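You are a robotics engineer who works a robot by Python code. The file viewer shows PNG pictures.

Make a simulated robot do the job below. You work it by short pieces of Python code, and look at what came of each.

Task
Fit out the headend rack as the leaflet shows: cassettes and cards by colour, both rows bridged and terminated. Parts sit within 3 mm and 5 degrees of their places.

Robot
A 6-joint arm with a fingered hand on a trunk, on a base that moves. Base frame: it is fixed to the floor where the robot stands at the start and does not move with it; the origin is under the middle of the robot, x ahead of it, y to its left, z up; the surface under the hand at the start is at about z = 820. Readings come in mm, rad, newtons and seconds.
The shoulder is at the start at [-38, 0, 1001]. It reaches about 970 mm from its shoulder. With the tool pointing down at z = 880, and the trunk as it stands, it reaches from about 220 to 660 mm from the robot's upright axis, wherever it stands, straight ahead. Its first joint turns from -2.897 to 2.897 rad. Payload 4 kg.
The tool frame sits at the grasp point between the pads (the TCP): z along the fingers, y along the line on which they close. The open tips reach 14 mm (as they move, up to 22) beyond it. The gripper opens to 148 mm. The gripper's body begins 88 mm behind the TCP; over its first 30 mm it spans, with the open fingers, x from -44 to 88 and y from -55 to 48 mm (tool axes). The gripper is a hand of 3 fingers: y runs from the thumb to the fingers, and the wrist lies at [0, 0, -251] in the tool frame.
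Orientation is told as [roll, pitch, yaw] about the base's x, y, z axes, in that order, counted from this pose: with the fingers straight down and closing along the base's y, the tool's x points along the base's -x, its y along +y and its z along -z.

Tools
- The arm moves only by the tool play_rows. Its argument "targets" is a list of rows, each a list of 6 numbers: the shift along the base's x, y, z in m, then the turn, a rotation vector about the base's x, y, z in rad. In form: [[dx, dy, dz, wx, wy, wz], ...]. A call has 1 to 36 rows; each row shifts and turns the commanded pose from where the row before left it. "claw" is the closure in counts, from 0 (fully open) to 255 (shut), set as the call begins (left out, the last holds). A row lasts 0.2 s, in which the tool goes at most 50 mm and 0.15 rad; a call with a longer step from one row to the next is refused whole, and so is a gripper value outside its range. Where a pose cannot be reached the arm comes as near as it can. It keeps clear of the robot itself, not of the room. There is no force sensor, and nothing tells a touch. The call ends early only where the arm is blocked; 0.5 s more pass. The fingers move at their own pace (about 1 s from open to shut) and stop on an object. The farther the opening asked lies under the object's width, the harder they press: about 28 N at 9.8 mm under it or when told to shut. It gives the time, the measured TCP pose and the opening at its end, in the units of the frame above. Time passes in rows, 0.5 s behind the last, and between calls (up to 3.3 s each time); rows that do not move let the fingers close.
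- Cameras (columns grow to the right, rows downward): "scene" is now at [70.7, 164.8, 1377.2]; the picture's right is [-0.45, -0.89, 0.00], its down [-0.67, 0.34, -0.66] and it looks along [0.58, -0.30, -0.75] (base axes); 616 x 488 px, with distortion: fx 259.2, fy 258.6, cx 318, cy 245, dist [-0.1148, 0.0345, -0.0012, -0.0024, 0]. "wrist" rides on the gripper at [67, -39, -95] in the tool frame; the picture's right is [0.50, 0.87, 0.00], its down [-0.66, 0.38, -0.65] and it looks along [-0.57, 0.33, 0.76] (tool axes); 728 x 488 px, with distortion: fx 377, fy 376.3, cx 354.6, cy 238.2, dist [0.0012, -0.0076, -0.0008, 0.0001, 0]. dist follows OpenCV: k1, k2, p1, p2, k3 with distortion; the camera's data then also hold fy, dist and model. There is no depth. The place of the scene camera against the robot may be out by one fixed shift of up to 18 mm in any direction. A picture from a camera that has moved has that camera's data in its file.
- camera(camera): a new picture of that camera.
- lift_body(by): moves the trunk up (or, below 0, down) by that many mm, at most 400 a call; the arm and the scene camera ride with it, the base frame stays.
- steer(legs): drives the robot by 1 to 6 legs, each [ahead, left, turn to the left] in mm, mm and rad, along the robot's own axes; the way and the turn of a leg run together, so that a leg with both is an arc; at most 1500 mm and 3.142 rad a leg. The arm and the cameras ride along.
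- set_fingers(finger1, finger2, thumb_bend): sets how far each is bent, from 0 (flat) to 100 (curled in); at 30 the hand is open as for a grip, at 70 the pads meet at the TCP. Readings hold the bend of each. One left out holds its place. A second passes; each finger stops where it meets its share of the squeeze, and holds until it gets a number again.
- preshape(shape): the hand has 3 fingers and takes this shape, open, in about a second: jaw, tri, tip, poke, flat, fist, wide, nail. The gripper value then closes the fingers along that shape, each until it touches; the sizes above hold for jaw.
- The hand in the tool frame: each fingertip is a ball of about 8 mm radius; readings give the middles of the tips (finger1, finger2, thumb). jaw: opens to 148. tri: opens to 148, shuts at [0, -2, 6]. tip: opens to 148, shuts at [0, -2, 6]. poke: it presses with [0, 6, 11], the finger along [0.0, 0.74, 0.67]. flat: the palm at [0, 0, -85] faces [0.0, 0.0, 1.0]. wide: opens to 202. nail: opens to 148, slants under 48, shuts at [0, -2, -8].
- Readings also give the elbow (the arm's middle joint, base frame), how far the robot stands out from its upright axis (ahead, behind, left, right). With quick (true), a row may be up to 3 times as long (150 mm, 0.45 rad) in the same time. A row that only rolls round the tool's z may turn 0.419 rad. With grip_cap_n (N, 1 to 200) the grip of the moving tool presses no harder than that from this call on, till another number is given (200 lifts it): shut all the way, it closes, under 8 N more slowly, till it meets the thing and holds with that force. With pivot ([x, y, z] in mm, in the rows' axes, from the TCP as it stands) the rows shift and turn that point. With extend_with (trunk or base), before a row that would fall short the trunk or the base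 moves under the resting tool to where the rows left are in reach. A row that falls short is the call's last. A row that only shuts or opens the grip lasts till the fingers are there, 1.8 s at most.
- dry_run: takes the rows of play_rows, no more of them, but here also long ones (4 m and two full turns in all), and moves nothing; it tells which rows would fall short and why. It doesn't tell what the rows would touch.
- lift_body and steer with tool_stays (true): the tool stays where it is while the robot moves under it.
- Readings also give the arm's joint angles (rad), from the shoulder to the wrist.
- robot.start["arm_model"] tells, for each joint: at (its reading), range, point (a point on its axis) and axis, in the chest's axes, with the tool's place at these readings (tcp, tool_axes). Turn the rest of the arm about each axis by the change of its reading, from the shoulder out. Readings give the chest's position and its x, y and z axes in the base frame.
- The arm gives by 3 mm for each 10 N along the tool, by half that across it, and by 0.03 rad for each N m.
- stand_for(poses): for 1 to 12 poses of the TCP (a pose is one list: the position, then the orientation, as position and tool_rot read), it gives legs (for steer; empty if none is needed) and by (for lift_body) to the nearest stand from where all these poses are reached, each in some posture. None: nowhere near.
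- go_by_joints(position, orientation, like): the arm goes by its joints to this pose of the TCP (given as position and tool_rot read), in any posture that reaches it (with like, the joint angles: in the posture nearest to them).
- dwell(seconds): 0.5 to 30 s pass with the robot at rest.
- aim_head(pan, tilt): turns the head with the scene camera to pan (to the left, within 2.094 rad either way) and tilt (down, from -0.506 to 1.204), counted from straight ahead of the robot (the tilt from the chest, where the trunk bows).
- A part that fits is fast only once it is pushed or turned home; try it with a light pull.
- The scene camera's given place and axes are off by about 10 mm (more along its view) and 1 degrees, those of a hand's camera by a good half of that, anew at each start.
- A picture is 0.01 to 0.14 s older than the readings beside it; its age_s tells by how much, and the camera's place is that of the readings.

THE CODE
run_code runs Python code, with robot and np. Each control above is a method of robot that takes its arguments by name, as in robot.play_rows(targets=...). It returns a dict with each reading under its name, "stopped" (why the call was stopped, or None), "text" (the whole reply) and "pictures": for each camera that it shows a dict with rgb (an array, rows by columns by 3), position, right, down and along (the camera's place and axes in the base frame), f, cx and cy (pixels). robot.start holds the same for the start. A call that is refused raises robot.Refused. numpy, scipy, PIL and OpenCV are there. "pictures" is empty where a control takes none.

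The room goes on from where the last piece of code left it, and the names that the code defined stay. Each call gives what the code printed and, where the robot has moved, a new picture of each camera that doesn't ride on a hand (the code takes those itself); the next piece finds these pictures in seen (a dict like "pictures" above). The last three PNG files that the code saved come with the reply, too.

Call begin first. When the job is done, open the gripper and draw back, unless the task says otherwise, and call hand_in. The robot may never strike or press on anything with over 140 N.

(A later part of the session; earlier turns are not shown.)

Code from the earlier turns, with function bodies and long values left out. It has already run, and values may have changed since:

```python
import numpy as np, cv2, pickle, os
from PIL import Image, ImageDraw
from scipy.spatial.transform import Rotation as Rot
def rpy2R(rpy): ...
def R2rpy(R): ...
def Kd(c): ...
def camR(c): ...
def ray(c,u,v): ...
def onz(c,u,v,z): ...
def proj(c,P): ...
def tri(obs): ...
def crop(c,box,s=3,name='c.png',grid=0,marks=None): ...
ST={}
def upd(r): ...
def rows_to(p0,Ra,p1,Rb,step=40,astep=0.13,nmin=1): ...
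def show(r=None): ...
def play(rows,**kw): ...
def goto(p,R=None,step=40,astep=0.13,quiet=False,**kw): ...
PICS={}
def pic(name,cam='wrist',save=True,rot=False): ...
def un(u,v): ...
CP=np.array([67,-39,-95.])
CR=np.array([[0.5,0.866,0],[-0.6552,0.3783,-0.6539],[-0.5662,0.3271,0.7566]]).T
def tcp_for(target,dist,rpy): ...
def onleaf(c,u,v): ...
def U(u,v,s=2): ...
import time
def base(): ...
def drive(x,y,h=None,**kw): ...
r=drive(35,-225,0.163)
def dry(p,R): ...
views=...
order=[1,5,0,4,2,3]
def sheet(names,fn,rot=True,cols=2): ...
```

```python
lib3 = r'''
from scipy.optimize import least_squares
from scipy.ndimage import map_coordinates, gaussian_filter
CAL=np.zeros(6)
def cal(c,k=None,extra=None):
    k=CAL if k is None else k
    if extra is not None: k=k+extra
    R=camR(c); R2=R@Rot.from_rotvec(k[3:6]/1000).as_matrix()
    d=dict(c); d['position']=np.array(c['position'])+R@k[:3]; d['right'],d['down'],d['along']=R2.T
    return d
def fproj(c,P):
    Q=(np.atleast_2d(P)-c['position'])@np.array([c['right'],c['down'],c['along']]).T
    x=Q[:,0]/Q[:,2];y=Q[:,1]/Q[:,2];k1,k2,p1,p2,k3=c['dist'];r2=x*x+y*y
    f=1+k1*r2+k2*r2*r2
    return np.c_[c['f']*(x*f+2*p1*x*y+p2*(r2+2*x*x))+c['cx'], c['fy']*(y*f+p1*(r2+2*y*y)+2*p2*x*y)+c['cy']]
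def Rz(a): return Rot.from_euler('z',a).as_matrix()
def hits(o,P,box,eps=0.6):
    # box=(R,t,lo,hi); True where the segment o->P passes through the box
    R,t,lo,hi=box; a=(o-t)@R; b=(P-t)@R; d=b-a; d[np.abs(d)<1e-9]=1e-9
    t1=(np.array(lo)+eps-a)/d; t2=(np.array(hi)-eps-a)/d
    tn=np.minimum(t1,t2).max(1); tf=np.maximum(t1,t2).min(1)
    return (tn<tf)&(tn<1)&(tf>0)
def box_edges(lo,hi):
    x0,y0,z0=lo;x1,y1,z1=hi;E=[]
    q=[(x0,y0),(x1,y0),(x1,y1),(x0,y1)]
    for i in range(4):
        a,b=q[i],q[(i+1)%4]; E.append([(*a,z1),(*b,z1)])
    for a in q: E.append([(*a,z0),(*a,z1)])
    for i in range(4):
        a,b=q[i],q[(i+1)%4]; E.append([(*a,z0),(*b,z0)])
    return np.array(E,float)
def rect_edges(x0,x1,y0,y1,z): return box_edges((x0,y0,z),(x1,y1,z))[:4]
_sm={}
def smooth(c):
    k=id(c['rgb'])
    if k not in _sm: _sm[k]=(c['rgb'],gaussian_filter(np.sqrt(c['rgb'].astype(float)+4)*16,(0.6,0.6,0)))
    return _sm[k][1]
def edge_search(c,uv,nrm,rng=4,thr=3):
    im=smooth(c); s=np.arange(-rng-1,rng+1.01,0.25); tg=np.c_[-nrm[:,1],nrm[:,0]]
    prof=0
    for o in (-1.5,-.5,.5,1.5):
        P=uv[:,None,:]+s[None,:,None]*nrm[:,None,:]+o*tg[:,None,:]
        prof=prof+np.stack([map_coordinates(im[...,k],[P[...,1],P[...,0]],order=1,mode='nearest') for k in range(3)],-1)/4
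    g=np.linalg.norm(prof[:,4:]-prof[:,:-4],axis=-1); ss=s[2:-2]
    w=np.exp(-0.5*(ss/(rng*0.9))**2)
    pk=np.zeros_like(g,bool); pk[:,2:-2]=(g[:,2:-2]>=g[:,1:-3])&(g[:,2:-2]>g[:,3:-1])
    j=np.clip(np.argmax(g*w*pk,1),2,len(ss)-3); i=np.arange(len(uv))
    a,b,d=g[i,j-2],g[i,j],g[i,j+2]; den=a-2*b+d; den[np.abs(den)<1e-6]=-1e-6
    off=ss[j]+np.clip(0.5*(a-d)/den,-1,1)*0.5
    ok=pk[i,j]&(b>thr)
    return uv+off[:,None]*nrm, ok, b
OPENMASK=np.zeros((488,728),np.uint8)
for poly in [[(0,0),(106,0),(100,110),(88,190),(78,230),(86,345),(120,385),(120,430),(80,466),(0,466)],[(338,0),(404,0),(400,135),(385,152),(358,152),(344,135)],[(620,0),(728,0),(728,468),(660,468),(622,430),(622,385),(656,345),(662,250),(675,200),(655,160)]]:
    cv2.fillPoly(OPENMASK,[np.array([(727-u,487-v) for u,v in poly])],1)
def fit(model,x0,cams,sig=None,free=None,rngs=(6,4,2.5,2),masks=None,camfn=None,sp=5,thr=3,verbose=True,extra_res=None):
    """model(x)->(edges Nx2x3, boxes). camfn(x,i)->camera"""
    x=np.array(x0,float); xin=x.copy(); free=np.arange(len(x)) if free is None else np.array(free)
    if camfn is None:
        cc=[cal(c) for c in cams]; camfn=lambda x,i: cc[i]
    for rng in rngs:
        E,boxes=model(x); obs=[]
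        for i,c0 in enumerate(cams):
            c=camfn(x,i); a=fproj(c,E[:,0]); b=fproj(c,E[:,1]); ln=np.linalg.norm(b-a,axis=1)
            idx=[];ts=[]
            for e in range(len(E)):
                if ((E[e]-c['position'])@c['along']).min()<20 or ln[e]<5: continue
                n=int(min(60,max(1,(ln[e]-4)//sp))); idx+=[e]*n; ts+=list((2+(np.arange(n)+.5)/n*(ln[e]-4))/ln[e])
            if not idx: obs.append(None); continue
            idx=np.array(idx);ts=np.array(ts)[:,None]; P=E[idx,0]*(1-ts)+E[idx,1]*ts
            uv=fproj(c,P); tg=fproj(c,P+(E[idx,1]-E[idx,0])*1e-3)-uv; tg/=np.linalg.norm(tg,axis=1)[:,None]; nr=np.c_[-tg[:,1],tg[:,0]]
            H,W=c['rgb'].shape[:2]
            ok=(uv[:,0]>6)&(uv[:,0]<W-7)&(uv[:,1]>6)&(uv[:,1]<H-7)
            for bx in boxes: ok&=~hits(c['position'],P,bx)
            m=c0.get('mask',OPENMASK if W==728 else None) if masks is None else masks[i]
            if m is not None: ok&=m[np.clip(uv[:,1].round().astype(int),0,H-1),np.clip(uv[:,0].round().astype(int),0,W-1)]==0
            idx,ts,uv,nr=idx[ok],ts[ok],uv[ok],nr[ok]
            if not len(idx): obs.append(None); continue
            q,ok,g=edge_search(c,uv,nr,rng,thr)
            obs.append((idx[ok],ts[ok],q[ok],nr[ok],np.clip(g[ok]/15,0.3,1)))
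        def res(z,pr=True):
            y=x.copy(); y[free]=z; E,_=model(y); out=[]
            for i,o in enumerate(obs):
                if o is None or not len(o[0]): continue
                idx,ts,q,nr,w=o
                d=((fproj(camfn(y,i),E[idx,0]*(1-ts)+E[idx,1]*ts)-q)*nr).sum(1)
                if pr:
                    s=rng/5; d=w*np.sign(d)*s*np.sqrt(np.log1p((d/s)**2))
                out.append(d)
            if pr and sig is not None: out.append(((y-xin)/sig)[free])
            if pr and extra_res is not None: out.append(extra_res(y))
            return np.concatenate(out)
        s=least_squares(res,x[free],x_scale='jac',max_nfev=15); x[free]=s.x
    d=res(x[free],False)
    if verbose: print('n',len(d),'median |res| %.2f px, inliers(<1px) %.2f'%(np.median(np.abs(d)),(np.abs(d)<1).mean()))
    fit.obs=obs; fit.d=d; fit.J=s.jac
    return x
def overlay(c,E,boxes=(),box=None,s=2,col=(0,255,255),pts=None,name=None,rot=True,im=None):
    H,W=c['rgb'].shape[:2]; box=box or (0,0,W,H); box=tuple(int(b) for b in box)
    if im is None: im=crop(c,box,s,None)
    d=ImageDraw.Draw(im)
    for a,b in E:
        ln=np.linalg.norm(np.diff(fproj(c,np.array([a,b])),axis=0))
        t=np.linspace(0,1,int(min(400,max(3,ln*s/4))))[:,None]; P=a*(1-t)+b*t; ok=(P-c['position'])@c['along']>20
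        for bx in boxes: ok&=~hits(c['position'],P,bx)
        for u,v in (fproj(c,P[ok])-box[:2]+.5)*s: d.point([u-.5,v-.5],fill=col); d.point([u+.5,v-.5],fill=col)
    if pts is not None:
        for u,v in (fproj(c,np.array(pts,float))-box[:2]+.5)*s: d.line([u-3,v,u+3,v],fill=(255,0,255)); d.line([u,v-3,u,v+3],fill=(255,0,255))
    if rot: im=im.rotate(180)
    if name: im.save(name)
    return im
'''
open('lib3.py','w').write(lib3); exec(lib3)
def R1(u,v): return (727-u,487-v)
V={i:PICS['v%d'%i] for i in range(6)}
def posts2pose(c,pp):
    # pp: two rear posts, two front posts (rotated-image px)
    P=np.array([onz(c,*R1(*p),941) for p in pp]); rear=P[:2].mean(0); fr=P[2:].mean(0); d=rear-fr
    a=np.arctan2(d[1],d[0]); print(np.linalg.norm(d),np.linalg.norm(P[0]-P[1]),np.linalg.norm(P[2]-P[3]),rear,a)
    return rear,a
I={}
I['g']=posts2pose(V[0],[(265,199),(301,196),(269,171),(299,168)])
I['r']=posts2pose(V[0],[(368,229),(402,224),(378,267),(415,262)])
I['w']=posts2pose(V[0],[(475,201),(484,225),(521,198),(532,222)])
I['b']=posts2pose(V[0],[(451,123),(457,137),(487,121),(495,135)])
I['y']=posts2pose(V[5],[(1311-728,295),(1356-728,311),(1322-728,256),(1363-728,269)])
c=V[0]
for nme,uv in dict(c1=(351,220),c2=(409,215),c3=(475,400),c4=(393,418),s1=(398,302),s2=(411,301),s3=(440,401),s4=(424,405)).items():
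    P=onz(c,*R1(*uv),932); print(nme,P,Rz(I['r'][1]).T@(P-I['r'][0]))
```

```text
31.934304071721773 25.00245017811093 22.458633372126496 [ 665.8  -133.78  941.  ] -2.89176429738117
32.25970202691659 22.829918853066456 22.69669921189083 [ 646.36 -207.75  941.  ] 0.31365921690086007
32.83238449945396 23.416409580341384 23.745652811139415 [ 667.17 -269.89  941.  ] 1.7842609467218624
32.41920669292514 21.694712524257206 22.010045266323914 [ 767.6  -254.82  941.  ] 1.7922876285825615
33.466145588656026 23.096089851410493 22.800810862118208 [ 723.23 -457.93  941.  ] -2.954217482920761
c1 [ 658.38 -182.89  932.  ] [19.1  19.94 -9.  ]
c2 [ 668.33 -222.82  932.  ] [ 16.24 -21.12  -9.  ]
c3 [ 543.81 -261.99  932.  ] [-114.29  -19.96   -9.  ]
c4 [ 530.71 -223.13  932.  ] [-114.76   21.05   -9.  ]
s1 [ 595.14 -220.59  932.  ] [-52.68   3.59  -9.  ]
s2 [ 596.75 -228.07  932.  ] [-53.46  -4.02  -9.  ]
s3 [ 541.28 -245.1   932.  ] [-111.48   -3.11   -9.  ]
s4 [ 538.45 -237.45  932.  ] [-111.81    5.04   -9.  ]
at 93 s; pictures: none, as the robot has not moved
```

```python
names='grwby'
def cas_geom(d):
    L,Wd,H,s0,s1,sw=d
    E=np.concatenate([box_edges((-L/2,-Wd/2,-H),(L/2,Wd/2,0))[:8],rect_edges(s0,s1,-sw/2,sw/2,0)])
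    return E,((-L/2,-Wd/2,-H),(L/2,Wd/2,0))
def model(x):
    E0,(lo,hi)=cas_geom(x[6:12]); Es=[];B=[]
    for i in range(5):
        px,py,a=x[13+3*i:16+3*i]; R=Rz(a); t=np.array([px,py,x[12]])
        Es.append(E0@R.T+t); B.append((R,t,lo,hi))
        for X in (48,16):
            for Y in (-11.5,11.5): B.append((R,t,(X-6,Y-6,-1),(X+6,Y+6,11)))
    return np.concatenate(Es),B
x0=[0]*6+[130,40,100,-62,-5,7.5,932]
for k in names:
    rear,a=I[k]; ctr=rear-Rz(a)@[48,0,0]; x0+=[ctr[0],ctr[1],a]
x0=np.array(x0+[0]*36,float)
cams=[V[i] for i in range(6)]
sig=np.r_[[4]*3,[8]*3,[3]*6,10,[10,10,.1]*5,[1e-3]*36]
camfn=lambda x,i: cal(cams[i],x[:6],x[28+6*i:34+6*i])
x=fit(model,x0,cams,sig=sig,free=[i for i in range(28) if i!=8],camfn=camfn,rngs=(9,7,5,3,2))
print(x[:6],x[6:13]); print(x[13:28].reshape(5,3))
E,B=model(x)
ims=[np.array(overlay(camfn(x,i),E,B,s=1)) for i in range(6)]
overlay(camfn(x,0),E,B,s=2,name='a.png'); overlay(camfn(x,3),E,B,s=2,name='b.png')
XC=x.copy()
```

```text
n 3264 median |res| 0.32 px, inliers(<1px) 0.87
[-0.37  8.06 -1.19 -2.7  -0.6   4.28] [129.89  39.88 100.   -61.76  -4.17   7.04 941.19]
[[ 718.59 -123.6    -2.95]
 [ 605.57 -221.84    0.31]
 [ 681.3  -316.34    1.76]
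 [ 782.88 -302.15    1.77]
 [ 771.77 -445.42   -2.95]]
at 93 s; pictures: a.png, b.png
```

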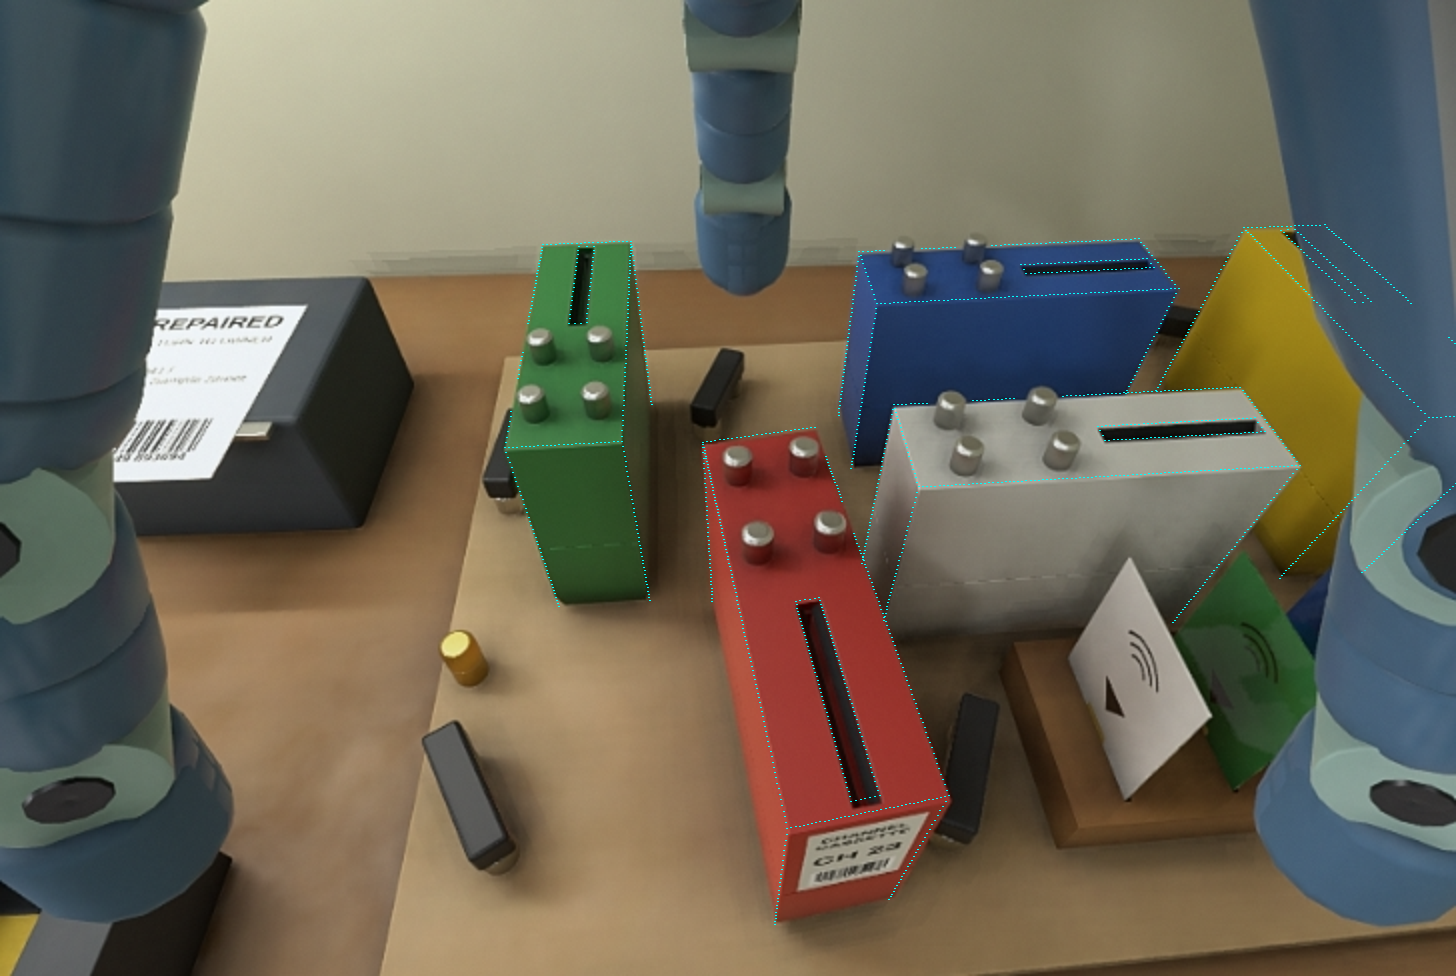

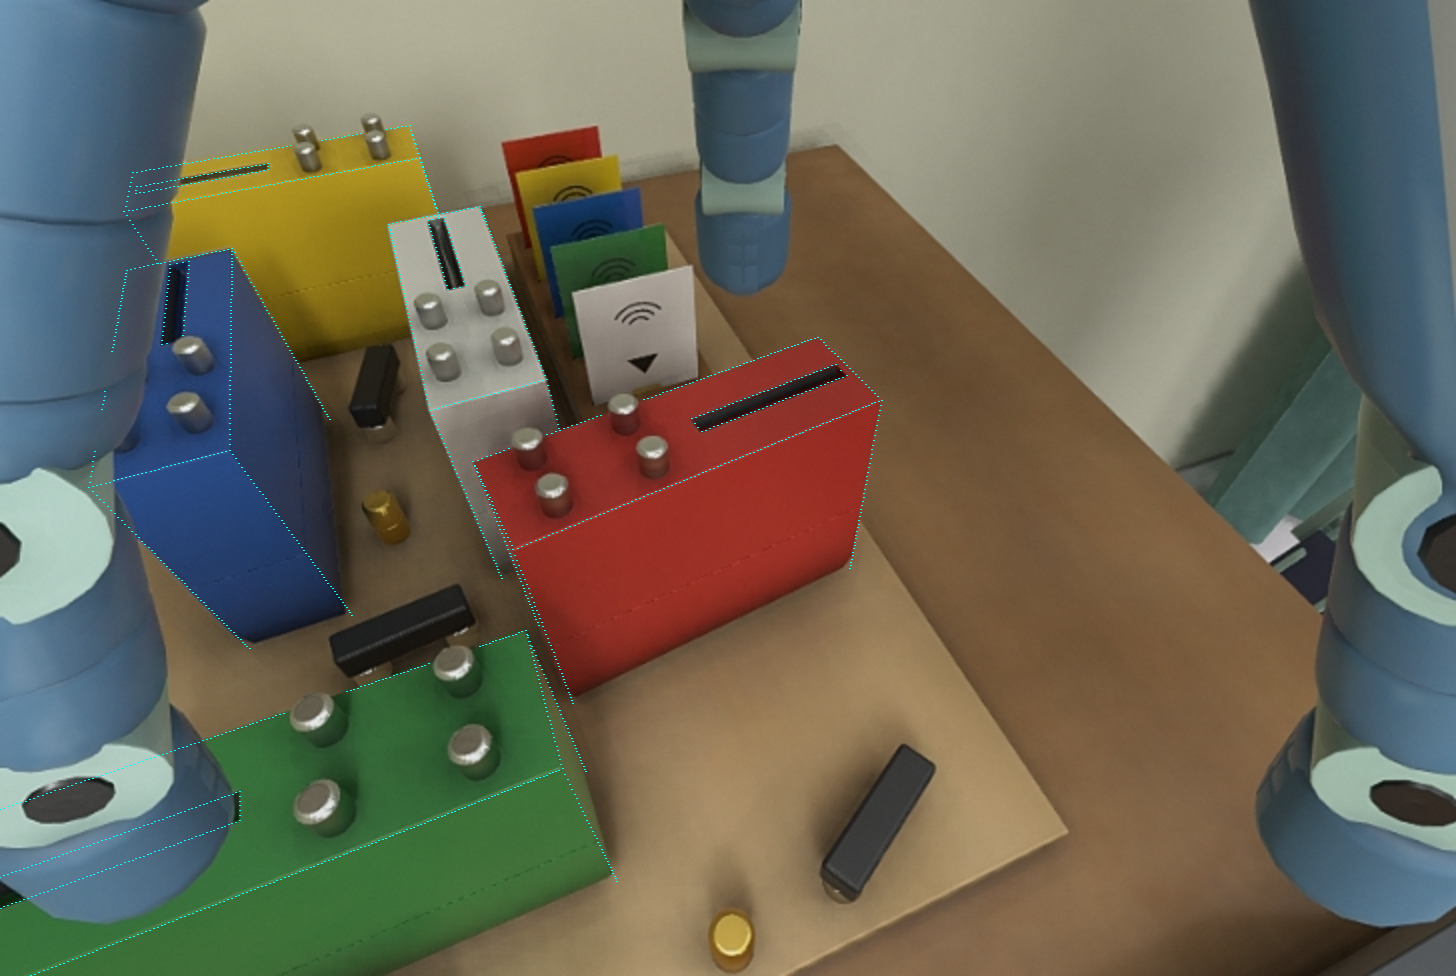

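```python
tv=[([600,-215,925],260,[0.35,0,-1.5]),([590,-215,925],250,[0,0.45,-0.6]),([610,-215,935],290,[0,-0.3,-0.4]),([600,-215,925],260,[-0.45,0,-0.4]),([600,-215,925],260,[0.45,0,-0.4]),([590,-215,925],250,[-0.3,0.3,0.5])]
for t,d,rpy in tv:
    p=tcp_for(t,d,rpy); R=rpy2R(rpy); print(p,[round((p+R@np.array(q))[2]) for q in ST['r']['fingertips']],(p+R@CP),(p+R@[0,0,-251]),dry(p,rpy)[:90].split('\n')[0])
```

```text
[ 516.39 -140.52 1004.76] [1013, 1013, 970] [ 442.61  -78.58 1080.63] [ 430.54 -146.6  1240.54] every row is in reach
[ 544.24 -235.52 1042.2 ] [1068, 1007, 1036] [ 506.53 -256.98 1156.89] [ 634.35 -297.17 1268.22] every row is in reach
[ 468.86 -215.97 1025.13] [998, 1041, 1019] [ 368.86 -216.03 1096.09] [ 400.54 -187.09 1264.92] every row is in reach
[ 527.2  -181.2  1036.62] [1014, 1014, 1067] [ 467.91 -149.4  1139.12] [ 569.72  -80.64 1262.63] every row is in reach
[ 492.74 -262.7   996.56] [1009, 1009, 955] [ 401.27 -307.02 1065.14] [ 450.23 -363.26 1222.57] every row is in reach
[ 560.36 -246.06 1045.03] [1049, 1008, 1062] [ 535.11 -270.31 1162.55] [ 586.98 -146.99 1274.11] every row is in reach
at 93 s; pictures: scene
```

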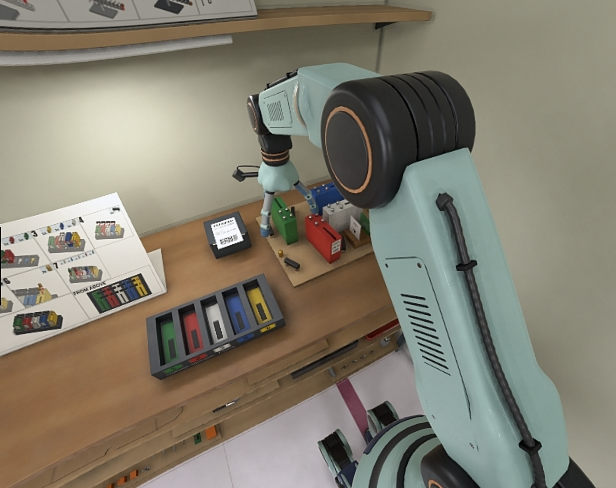

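```python
for i,(t,d,rpy) in enumerate(tv):
    p=tcp_for(t,d,rpy)
    if i==4: p=p+[0,0,20]
    goto(p,rpy); V[6+i]=pic('v%d'%(6+i),save=False)
cams=[V[i] for i in range(12)]; N=len(cams)
x0=np.r_[XC[:28],np.zeros(6*N)]
sig=np.r_[[10]*3,[10]*3,[3]*6,10,[10,10,.1]*5,[1e-3]*6*N]
camfn=lambda x,i: cal(cams[i],x[:6],x[28+6*i:34+6*i])
x=fit(model,x0,cams,sig=sig,free=[i for i in range(28) if i!=8],camfn=camfn,rngs=(9,7,5,3,2),sp=8)
print(x[:6],x[6:13]); print(x[13:28].reshape(5,3)); XC=x.copy()
sheet(['v7','v9','v10','v11'],'a.png')
```

```text
t 94.6 p [514.4, -140.6, 1004.4] rot [0.356, 0.0, -1.497] w 147.6 bend [30.0, 30.0, 30.0] q [-0.023, 0.145, 0.0, 2.011, -0.099, 0.48, 0.201]
t 96.8 p [546.8, -234.1, 1043.5] rot [-0.003, 0.449, -0.599] w 147.6 bend [30.0, 30.0, 30.0] q [0.29, 0.632, 0.0, 1.096, 0.243, 1.667, -1.119]
t 98.4 p [467.1, -218.2, 1023.7] rot [0.001, -0.303, -0.402] w 147.6 bend [30.0, 30.0, 30.0] q [0.072, 0.024, 0.0, 2.096, -0.232, 0.613, -0.888]
t 99.8 p [527.4, -180.0, 1037.3] rot [-0.449, 0.0, -0.402] w 147.6 bend [30.0, 30.0, 30.0] q [-0.096, 0.483, 0.0, 1.372, -0.365, 1.435, -0.792]
t 101.6 p [492.6, -262.4, 1017.1] rot [0.448, 0.001, -0.403] w 147.6 bend [30.0, 30.0, 30.0] q [0.49, 0.23, 0.0, 1.89, 0.656, 0.951, -1.887]
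t 104.0 p [562.6, -245.9, 1044.6] rot [-0.298, 0.299, 0.507] w 147.6 bend [30.0, 30.0, 30.0] q [0.031, 0.483, 0.0, 1.34, -0.387, 1.353, -1.859]
n 3807 median |res| 0.52 px, inliers(<1px) 0.78
[-0.8   0.63  7.61 -4.27  1.34 -1.84] [130.01  39.61 100.   -62.03  -4.27   6.84 930.04]
[[ 718.08 -123.44   -2.94]
 [ 605.53 -222.35    0.31]
 [ 681.6  -316.32    1.77]
 [ 783.29 -301.47    1.78]
 [ 772.98 -444.61   -2.94]]
at 104 s; pictures: scene, a.png
```

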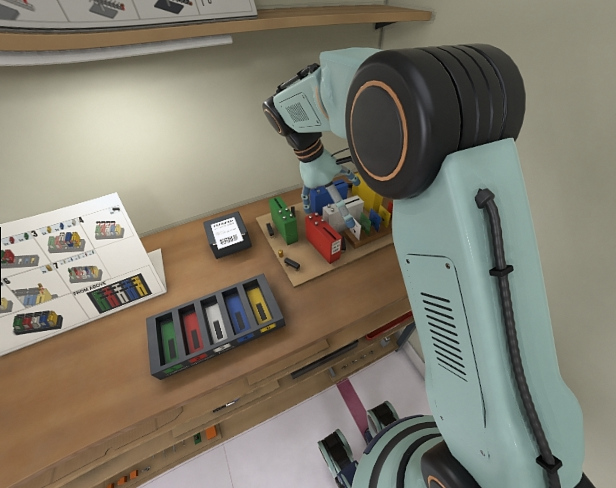

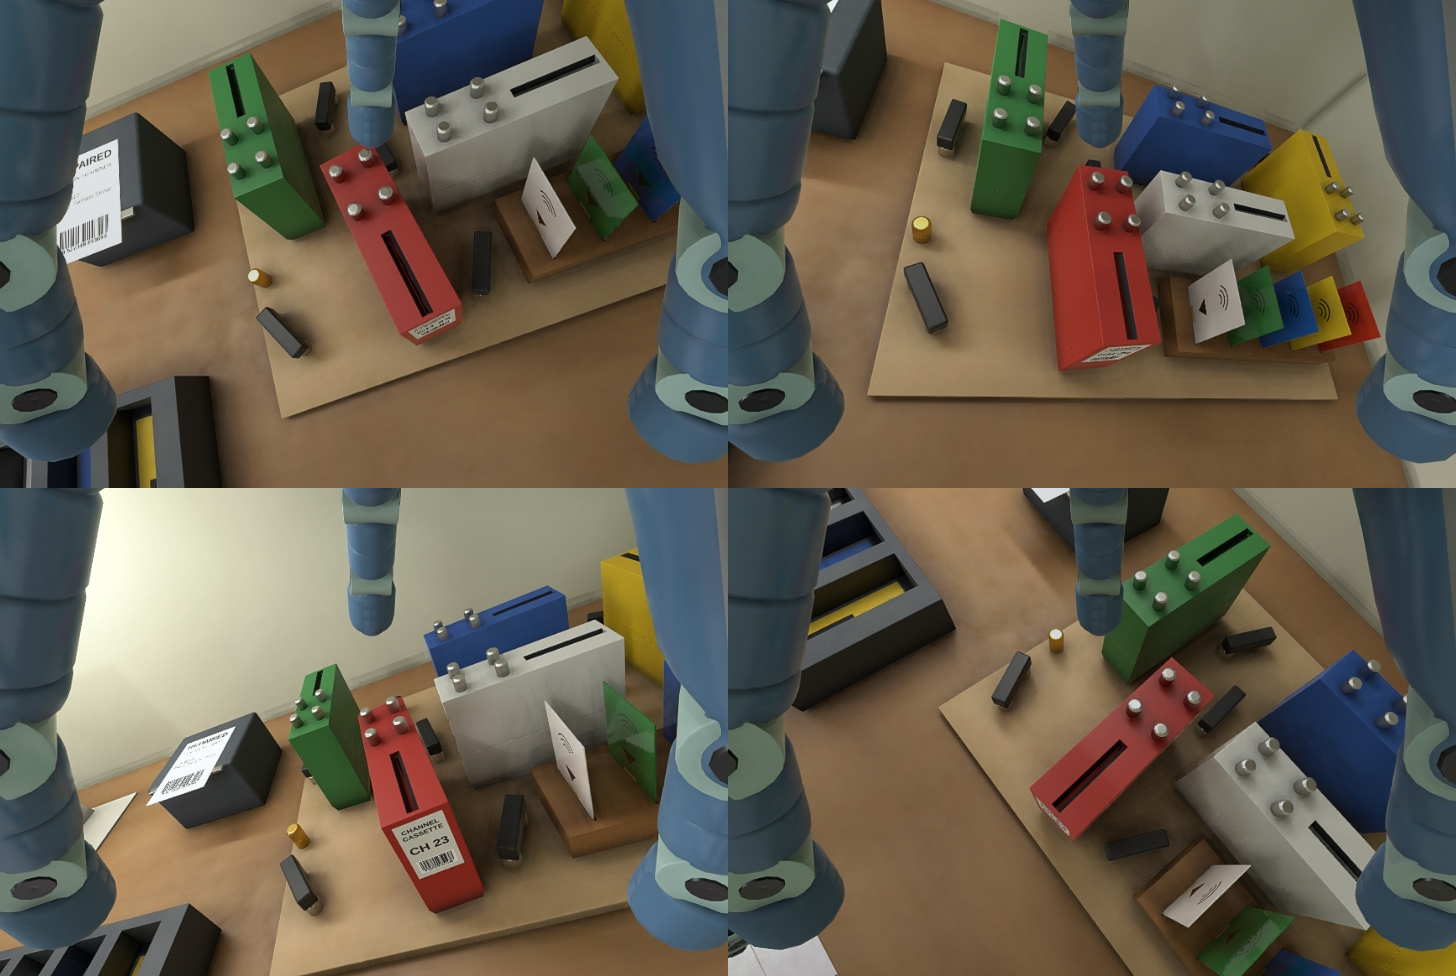

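```python
x0=XC.copy()
sig=np.r_[[10]*3,[10]*3,[3]*6,10,[10,10,.1]*5,[1.0,1.0,1.0,3,3,3]*N]
free=[i for i in range(len(x0)) if i!=8]
t0=time.time()
x=fit(model,x0,cams,sig=sig,free=free,camfn=camfn,rngs=(4,2.5,2),sp=8)
print(time.time()-t0)
print(x[:6],x[6:13]); print(x[13:28].reshape(5,3))
for i,c in enumerate(cams):
    Rt=c['Rt']; Rc=camR(c)
    dp=Rc.T@(c['tcp']+Rt@CP-c['position']); dr=Rot.from_matrix(Rc.T@Rt@CR).as_rotvec()*1000
    print(i,x[28+6*i:34+6*i],'  tcp-derived',dp,dr)
XC2=x.copy()
```

```text
n 3878 median |res| 0.18 px, inliers(<1px) 0.94
8.98312497138977
[-1.49  1.09  8.69 -4.19  3.52 -1.68] [129.59  39.62 100.   -61.74  -4.01   6.96 930.39]
[[ 717.33 -124.2    -2.94]
 [ 605.49 -222.74    0.31]
 [ 681.69 -316.07    1.77]
 [ 782.44 -301.18    1.79]
 [ 772.8  -444.25   -2.94]]
0 [-0.25  0.29 -0.03 -0.54 -0.69  0.18]   tcp-derived [-0.53  2.22  0.59] [ 0.02  0.17 -0.65]
1 [-0.81 -0.65  1.38  0.95  1.32  0.81]   tcp-derived [-1.86 -0.87  0.17] [-0.72 -1.45  0.07]
2 [-0.73 -0.16  0.    0.34  0.47 -0.58]   tcp-derived [-2.16  0.15 -0.02] [-0.29  1.41 -0.31]
3 [ 0.1   0.15 -0.01 -2.12 -0.91 -1.86]   tcp-derived [-0.79  0.66  0.41] [-2.28 -0.87 -0.88]
4 [ 0.72  0.23 -0.11  1.67  0.42 -0.35]   tcp-derived [-1.01  1.62 -1.3 ] [ 0.45  0.09 -1.22]
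5 [-0.08 -0.04 -0.75  1.18 -0.02  0.53]   tcp-derived [-2.11  0.8  -0.28] [ 0.65  0.83 -2.04]
6 [-0.25 -0.05 -0.1   0.12 -0.07 -0.9 ]   tcp-derived [-0.92 -1.26 -1.12] [-0.2  -1.35 -1.15]
7 [ 0.54  0.51 -0.36 -0.22  0.5   0.93]   tcp-derived [-0.67  1.9  -1.44] [1.16 1.7  1.12]
8 [ 0.48 -0.21 -0.97 -0.94  0.69  0.17]   tcp-derived [-0.51 -0.97 -0.29] [-2.46  1.96 -1.96]
9 [-0.35  0.12  0.17  1.32 -1.44 -0.59]   tcp-derived [-1.34 -0.32  0.19] [-0.66 -0.71 -1.26]
10 [-0.22  0.32  1.04 -1.24 -1.68  0.86]   tcp-derived [-1.1   0.05  0.79] [-2.17 -2.94 -0.28]
11 [ 0.83 -0.51 -0.25 -0.51  1.6   0.81]   tcp-derived [-0.49  0.14  0.13] [-1.17  0.82 -1.02]
at 104 s; pictures: none, as the robot has not moved
```

```python
CAL=XC2[:6].copy()
def ball_edges(c,P,r):
    d=P-c['position']; d/=np.linalg.norm(d); a=np.cross(d,[0.3,0.5,0.8]); a/=np.linalg.norm(a); b=np.cross(d,a)
    th=np.linspace(0,2*np.pi,25); Q=P+r*(np.cos(th)[:,None]*a+np.sin(th)[:,None]*b); return np.stack([Q[:-1],Q[1:]],1)
def toolcam(c):
    d=dict(c); d['position']=CP.copy(); d['right'],d['down'],d['along']=camR(dict(right=CR[:,0],down=CR[:,1],along=CR[:,2])).T; return cal(d)
c=toolcam(PICS['f_jaw']); print(c['position'])
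E=np.concatenate([ball_edges(c,np.array(p,float),8) for p in PICS['f_jaw']['tips']])
overlay(c,E,box=(200,100,520,340),s=4,name='a.png')
c=toolcam(PICS['v10'])
E=np.concatenate([ball_edges(c,np.array(p,float),8) for p in [[71,41,6],[-71,41,6],[0,-82,6]]])
overlay(c,E,s=2,name='b.png')
```

```text
[ 60.62 -37.04 -89.14]
at 104 s; pictures: a.png, b.png
```

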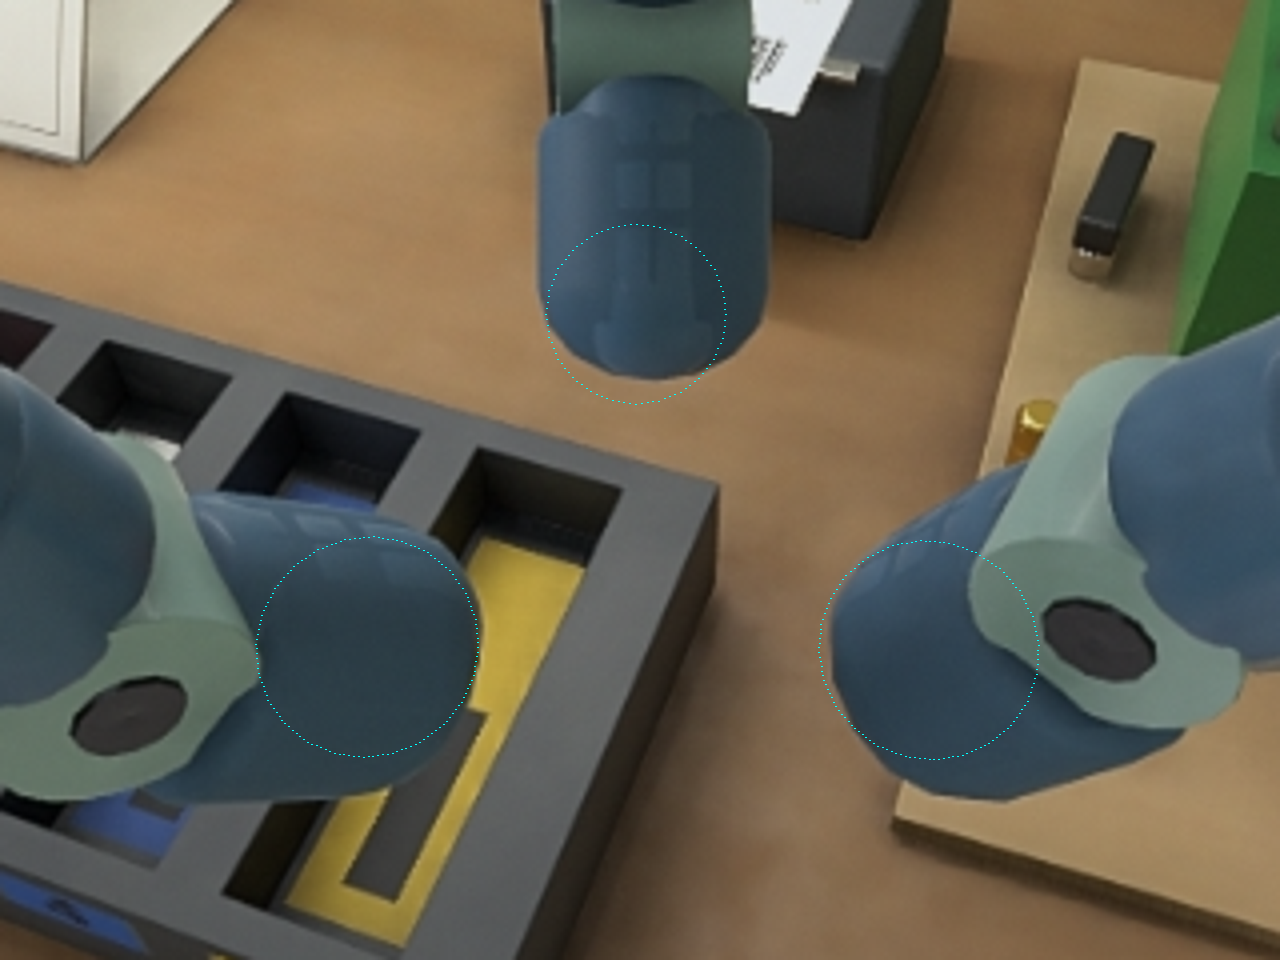

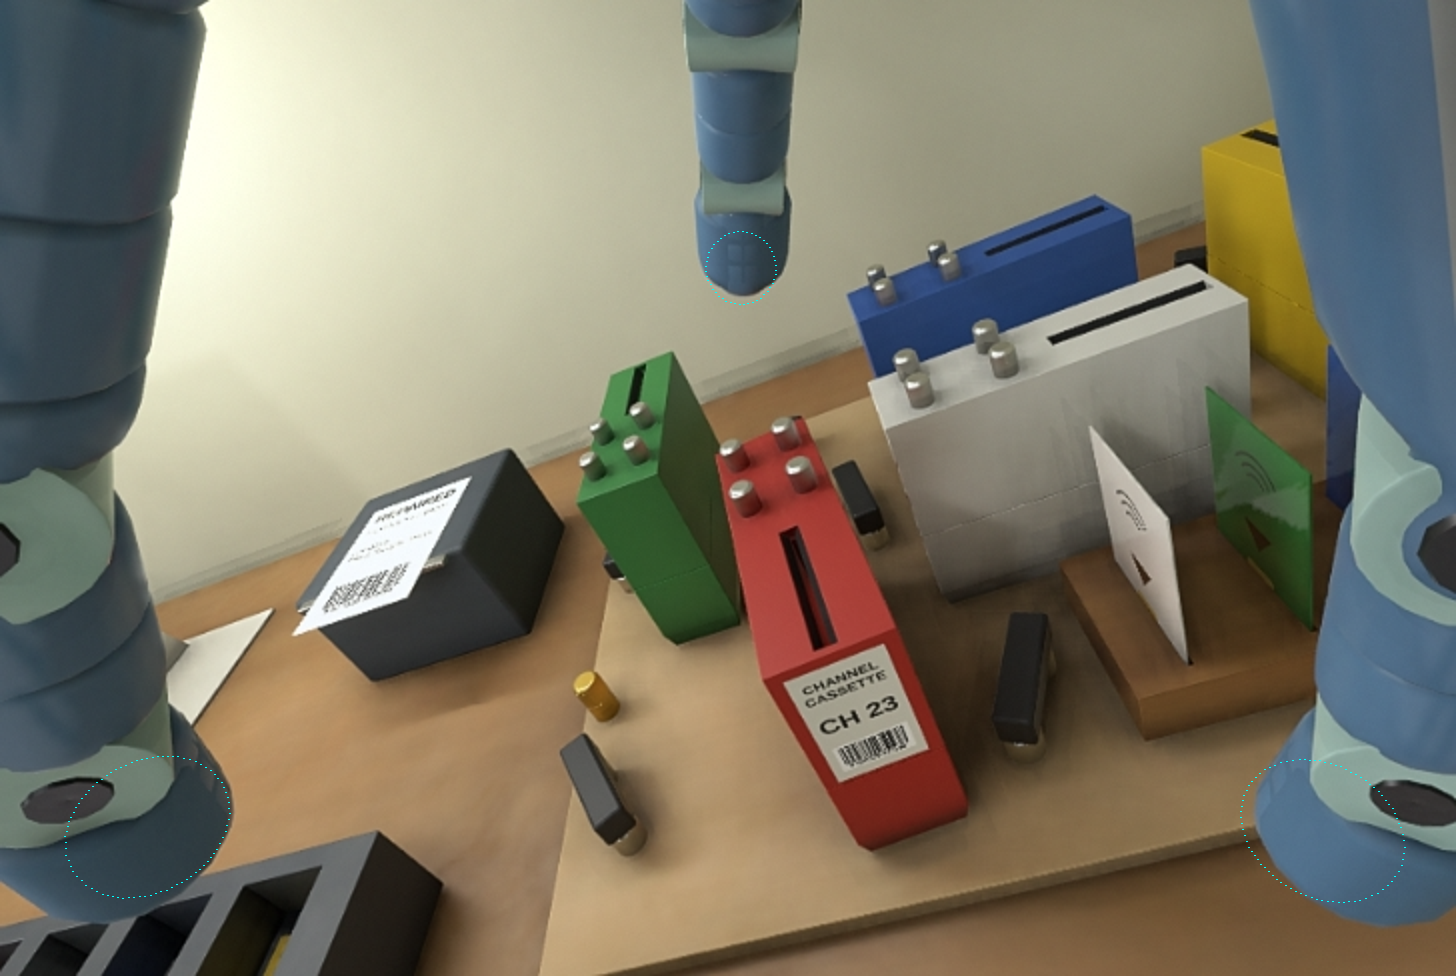

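```python
goto([500,-150,1040],[0,0,-0.36])
rv=[([455,50,850],250,[0,0.2,-0.36]),([435,170,850],250,[0,0.25,-0.36]),([440,120,850],280,[0,0,1.0]),([440,120,850],280,[0,0,-1.9])]
for i,(t,d,rpy) in enumerate(rv):
    p=tcp_for(t,d,rpy); print(p,dry(p,rpy).split('\n')[0])
    if i==3: goto(p+[0,0,0],[0,0,-0.4])
    goto(p,rpy); pic('r%d'%i,save=False)
sheet(['r0','r1','r2','r3'],'a.png')
```

```text
t 106.1 p [498.8, -150.4, 1041.1] rot [0.001, 0.0, -0.36] w 147.6 bend [30.0, 30.0, 30.0] q [0.012, 0.236, 0.0, 1.696, 0.003, 1.056, -1.049]
[389.06  29.12 957.08] every row is in reach
t 107.7 p [388.4, 30.1, 955.9] rot [-0.003, 0.199, -0.367] w 147.6 bend [30.0, 30.0, 30.0] q [-0.363, 0.353, 0.0, 1.82, 0.122, 0.955, -0.749]
[374.13 147.21 959.67] every row is in reach
t 108.9 p [374.1, 145.3, 958.0] rot [0.001, 0.256, -0.354] w 147.6 bend [30.0, 30.0, 30.0] q [-0.543, 0.504, 0.0, 1.567, 0.166, 1.065, -0.59]
[434.79  14.56 966.85] every row is in reach
t 111.6 p [435.5, 16.2, 967.4] rot [-0.001, -0.007, 1.0] w 147.6 bend [30.0, 30.0, 30.0] q [-0.368, 0.33, 0.0, 1.803, -0.072, 0.862, -1.986]
[419.83 223.62 966.85] every row is in reach
t 114.3 p [419.2, 222.7, 966.9] rot [-0.004, 0.007, -0.403] w 147.6 bend [30.0, 30.0, 30.0] q [-0.686, 0.649, 0.0, 1.267, -0.105, 1.112, -0.267]
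t 117.1 p [420.1, 222.1, 967.8] rot [0.005, -0.007, -1.903] w 147.6 bend [30.0, 30.0, 30.0] q [-0.689, 0.654, 0.0, 1.26, -0.117, 1.112, 1.241]
at 117 s; pictures: scene, a.png
```

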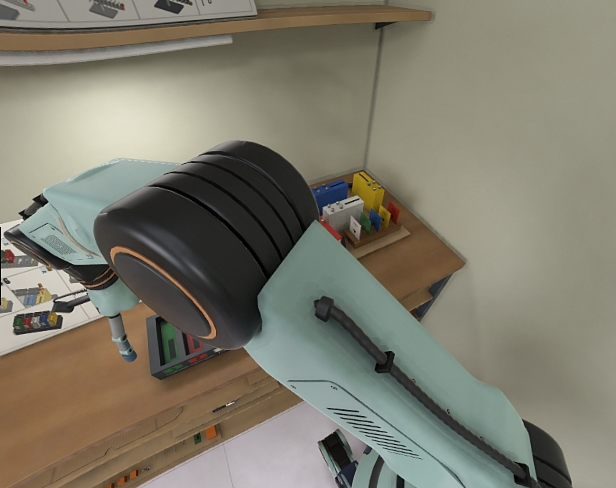

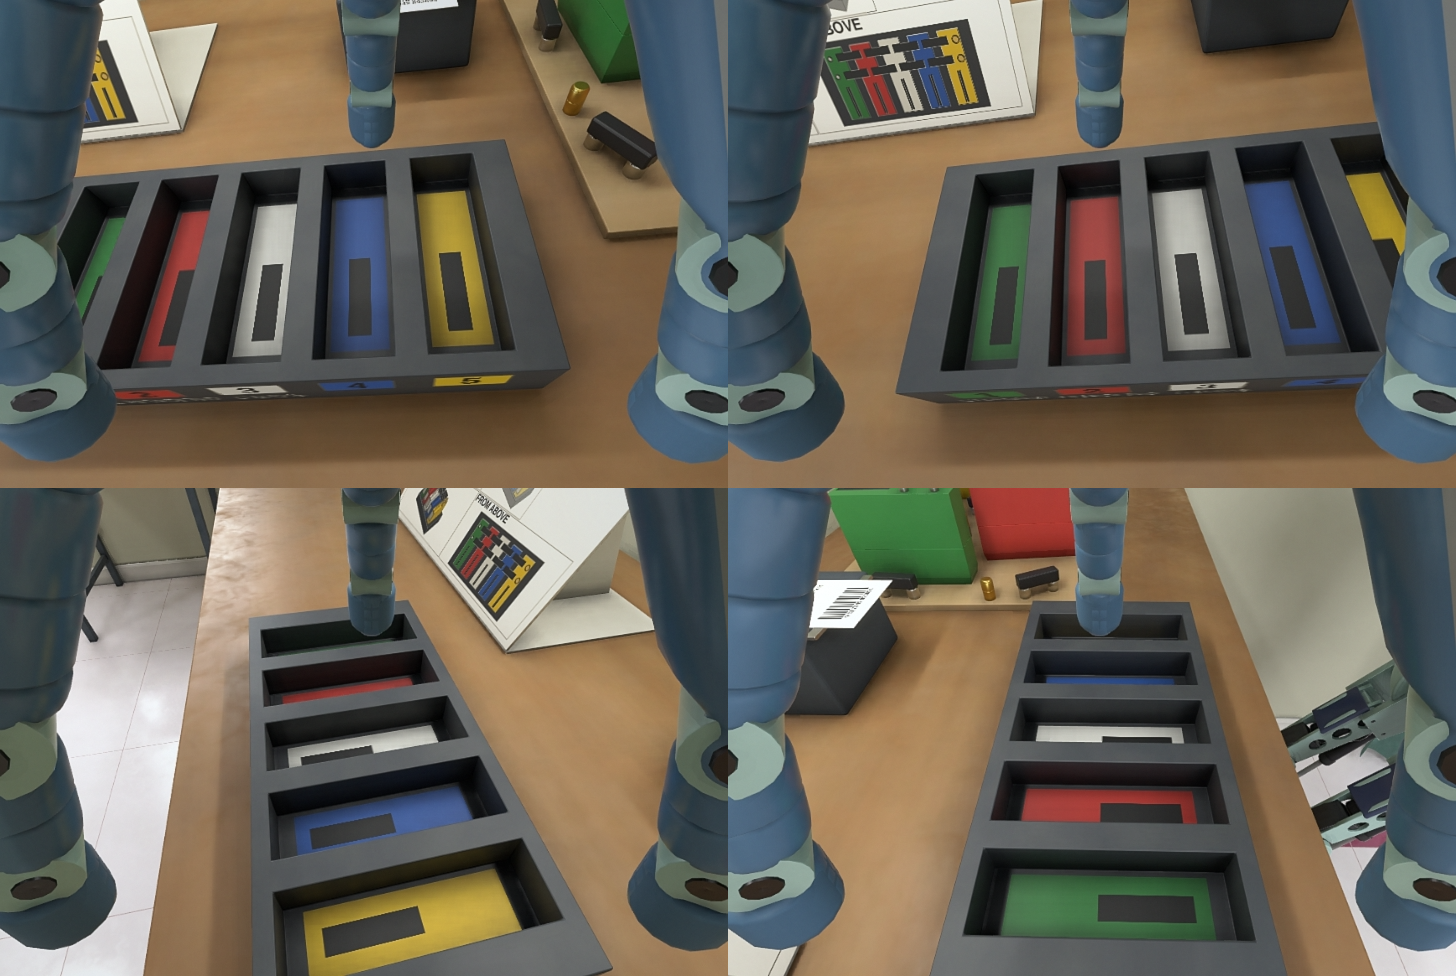

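```python
Rr=[PICS['r%d'%i] for i in range(4)]; cr=[cal(c) for c in Rr]
print(tri([(cr[0],*R1(569,368)),(cr[2],*R1(612,968-488))]))
print(tri([(cr[1],*R1(896-728,392)),(cr[2],*R1(249,617-488))]))
print(tri([(cr[0],*R1(504,140)),(cr[3],*R1(1033-728,602-488))]))
print(tri([(cr[1],*R1(947-728,168)),(cr[2],*R1(409,601-488))]))
print('mark',tri([(cr[0],*R1(472,329)),(cr[2],*R1(326,957-488))]),tri([(cr[0],*R1(439,253)),(cr[2],*R1(418,906-488))]))
```

```text
(array([ 392.36,  -29.67, 1028.81]), [array([-227.8,  383.3]), array([696.9, 232.9])])
(array([334.33, 259.2 , 868.21]), [array([0.3, 0.9]), array([ 0.4, -0.3])])
(array([537.15, -28.92, 868.5 ]), [array([-0.,  0.]), array([-0., -0.])])
(array([484.45, 287.93, 865.04]), [array([-0., -0.]), array([-0.,  0.])])
mark (array([412.06, -12.98, 843.81]), [array([1.3, 1.1]), array([ 1.1, -1.8])]) (array([460.  ,   8.65, 844.34]), [array([1.1, 1. ]), array([ 0.8, -1.7])])
at 117 s; pictures: none, as the robot has not moved
```

```python
def rack_model(x):
    px,py,a,zt,D,Wd,pitch,bl,bw,zf,m0,m1,mw=x[:13]
    R=Rz(a); t=np.array([px,py,zt]); E=[box_edges((-D/2,-Wd/2,-44),(D/2,Wd/2,0))[:8]]; B=[]
    for i in range(5):
        y=(2-i)*pitch; E+=[rect_edges(-bl/2,bl/2,y-bw/2,y+bw/2,0),rect_edges(m0,m1,y-mw/2,y+mw/2,zf-zt)]
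    B+=[(R,t,(-D/2,-Wd/2,-44),(-bl/2,Wd/2,0)),(R,t,(bl/2,-Wd/2,-44),(D/2,Wd/2,0)),(R,t,(-D/2,-Wd/2,-44),(D/2,Wd/2,zf-zt))]
    ys=[Wd/2]+[v for i in range(5) for v in ((2-i)*pitch+bw/2,(2-i)*pitch-bw/2)]+[-Wd/2]
    for i in range(6): B.append((R,t,(-D/2,ys[2*i+1],-44),(D/2,ys[2*i],0)))
    return np.concatenate(E)@R.T+t,B
cams=Rr; x0=np.r_[435.7,115,0.168,868,153,321,60,132,42,844,-52,0,13,np.zeros(24)]
sig=np.r_[10,10,.1,10,[10]*9,[.6,.6,.6,1.2,1.2,1.2]*4]
camfn=lambda x,i: cal(cams[i],None,x[13+6*i:19+6*i])
x=fit(rack_model,x0,cams,sig=sig,camfn=camfn,rngs=(8,6,4,2.5,2),sp=6)
print(x[:13],x[2]); print(x[13:].reshape(-1,6)); RK=x[:13].copy()
E,B=rack_model(x); overlay(camfn(x,0),E,B,name='a.png'); overlay(camfn(x,2),E,B,name='b.png')
```

```text
n 2488 median |res| 0.18 px, inliers(<1px) 0.98
[435.65 115.85   0.18 868.96 151.53 319.14  57.91 131.61  41.68 843.57 -55.04   5.45  13.67] 0.1751111287831496
[[ 1.06  0.09  0.34 -0.32 -0.19  0.44]
 [ 0.52  0.03  0.08  0.72  0.39  0.26]
 [ 0.22  0.15 -2.   -0.53 -0.05  0.39]
 [ 0.14 -0.61  1.42  0.73  1.3  -1.13]]
at 117 s; pictures: a.png, b.png
```

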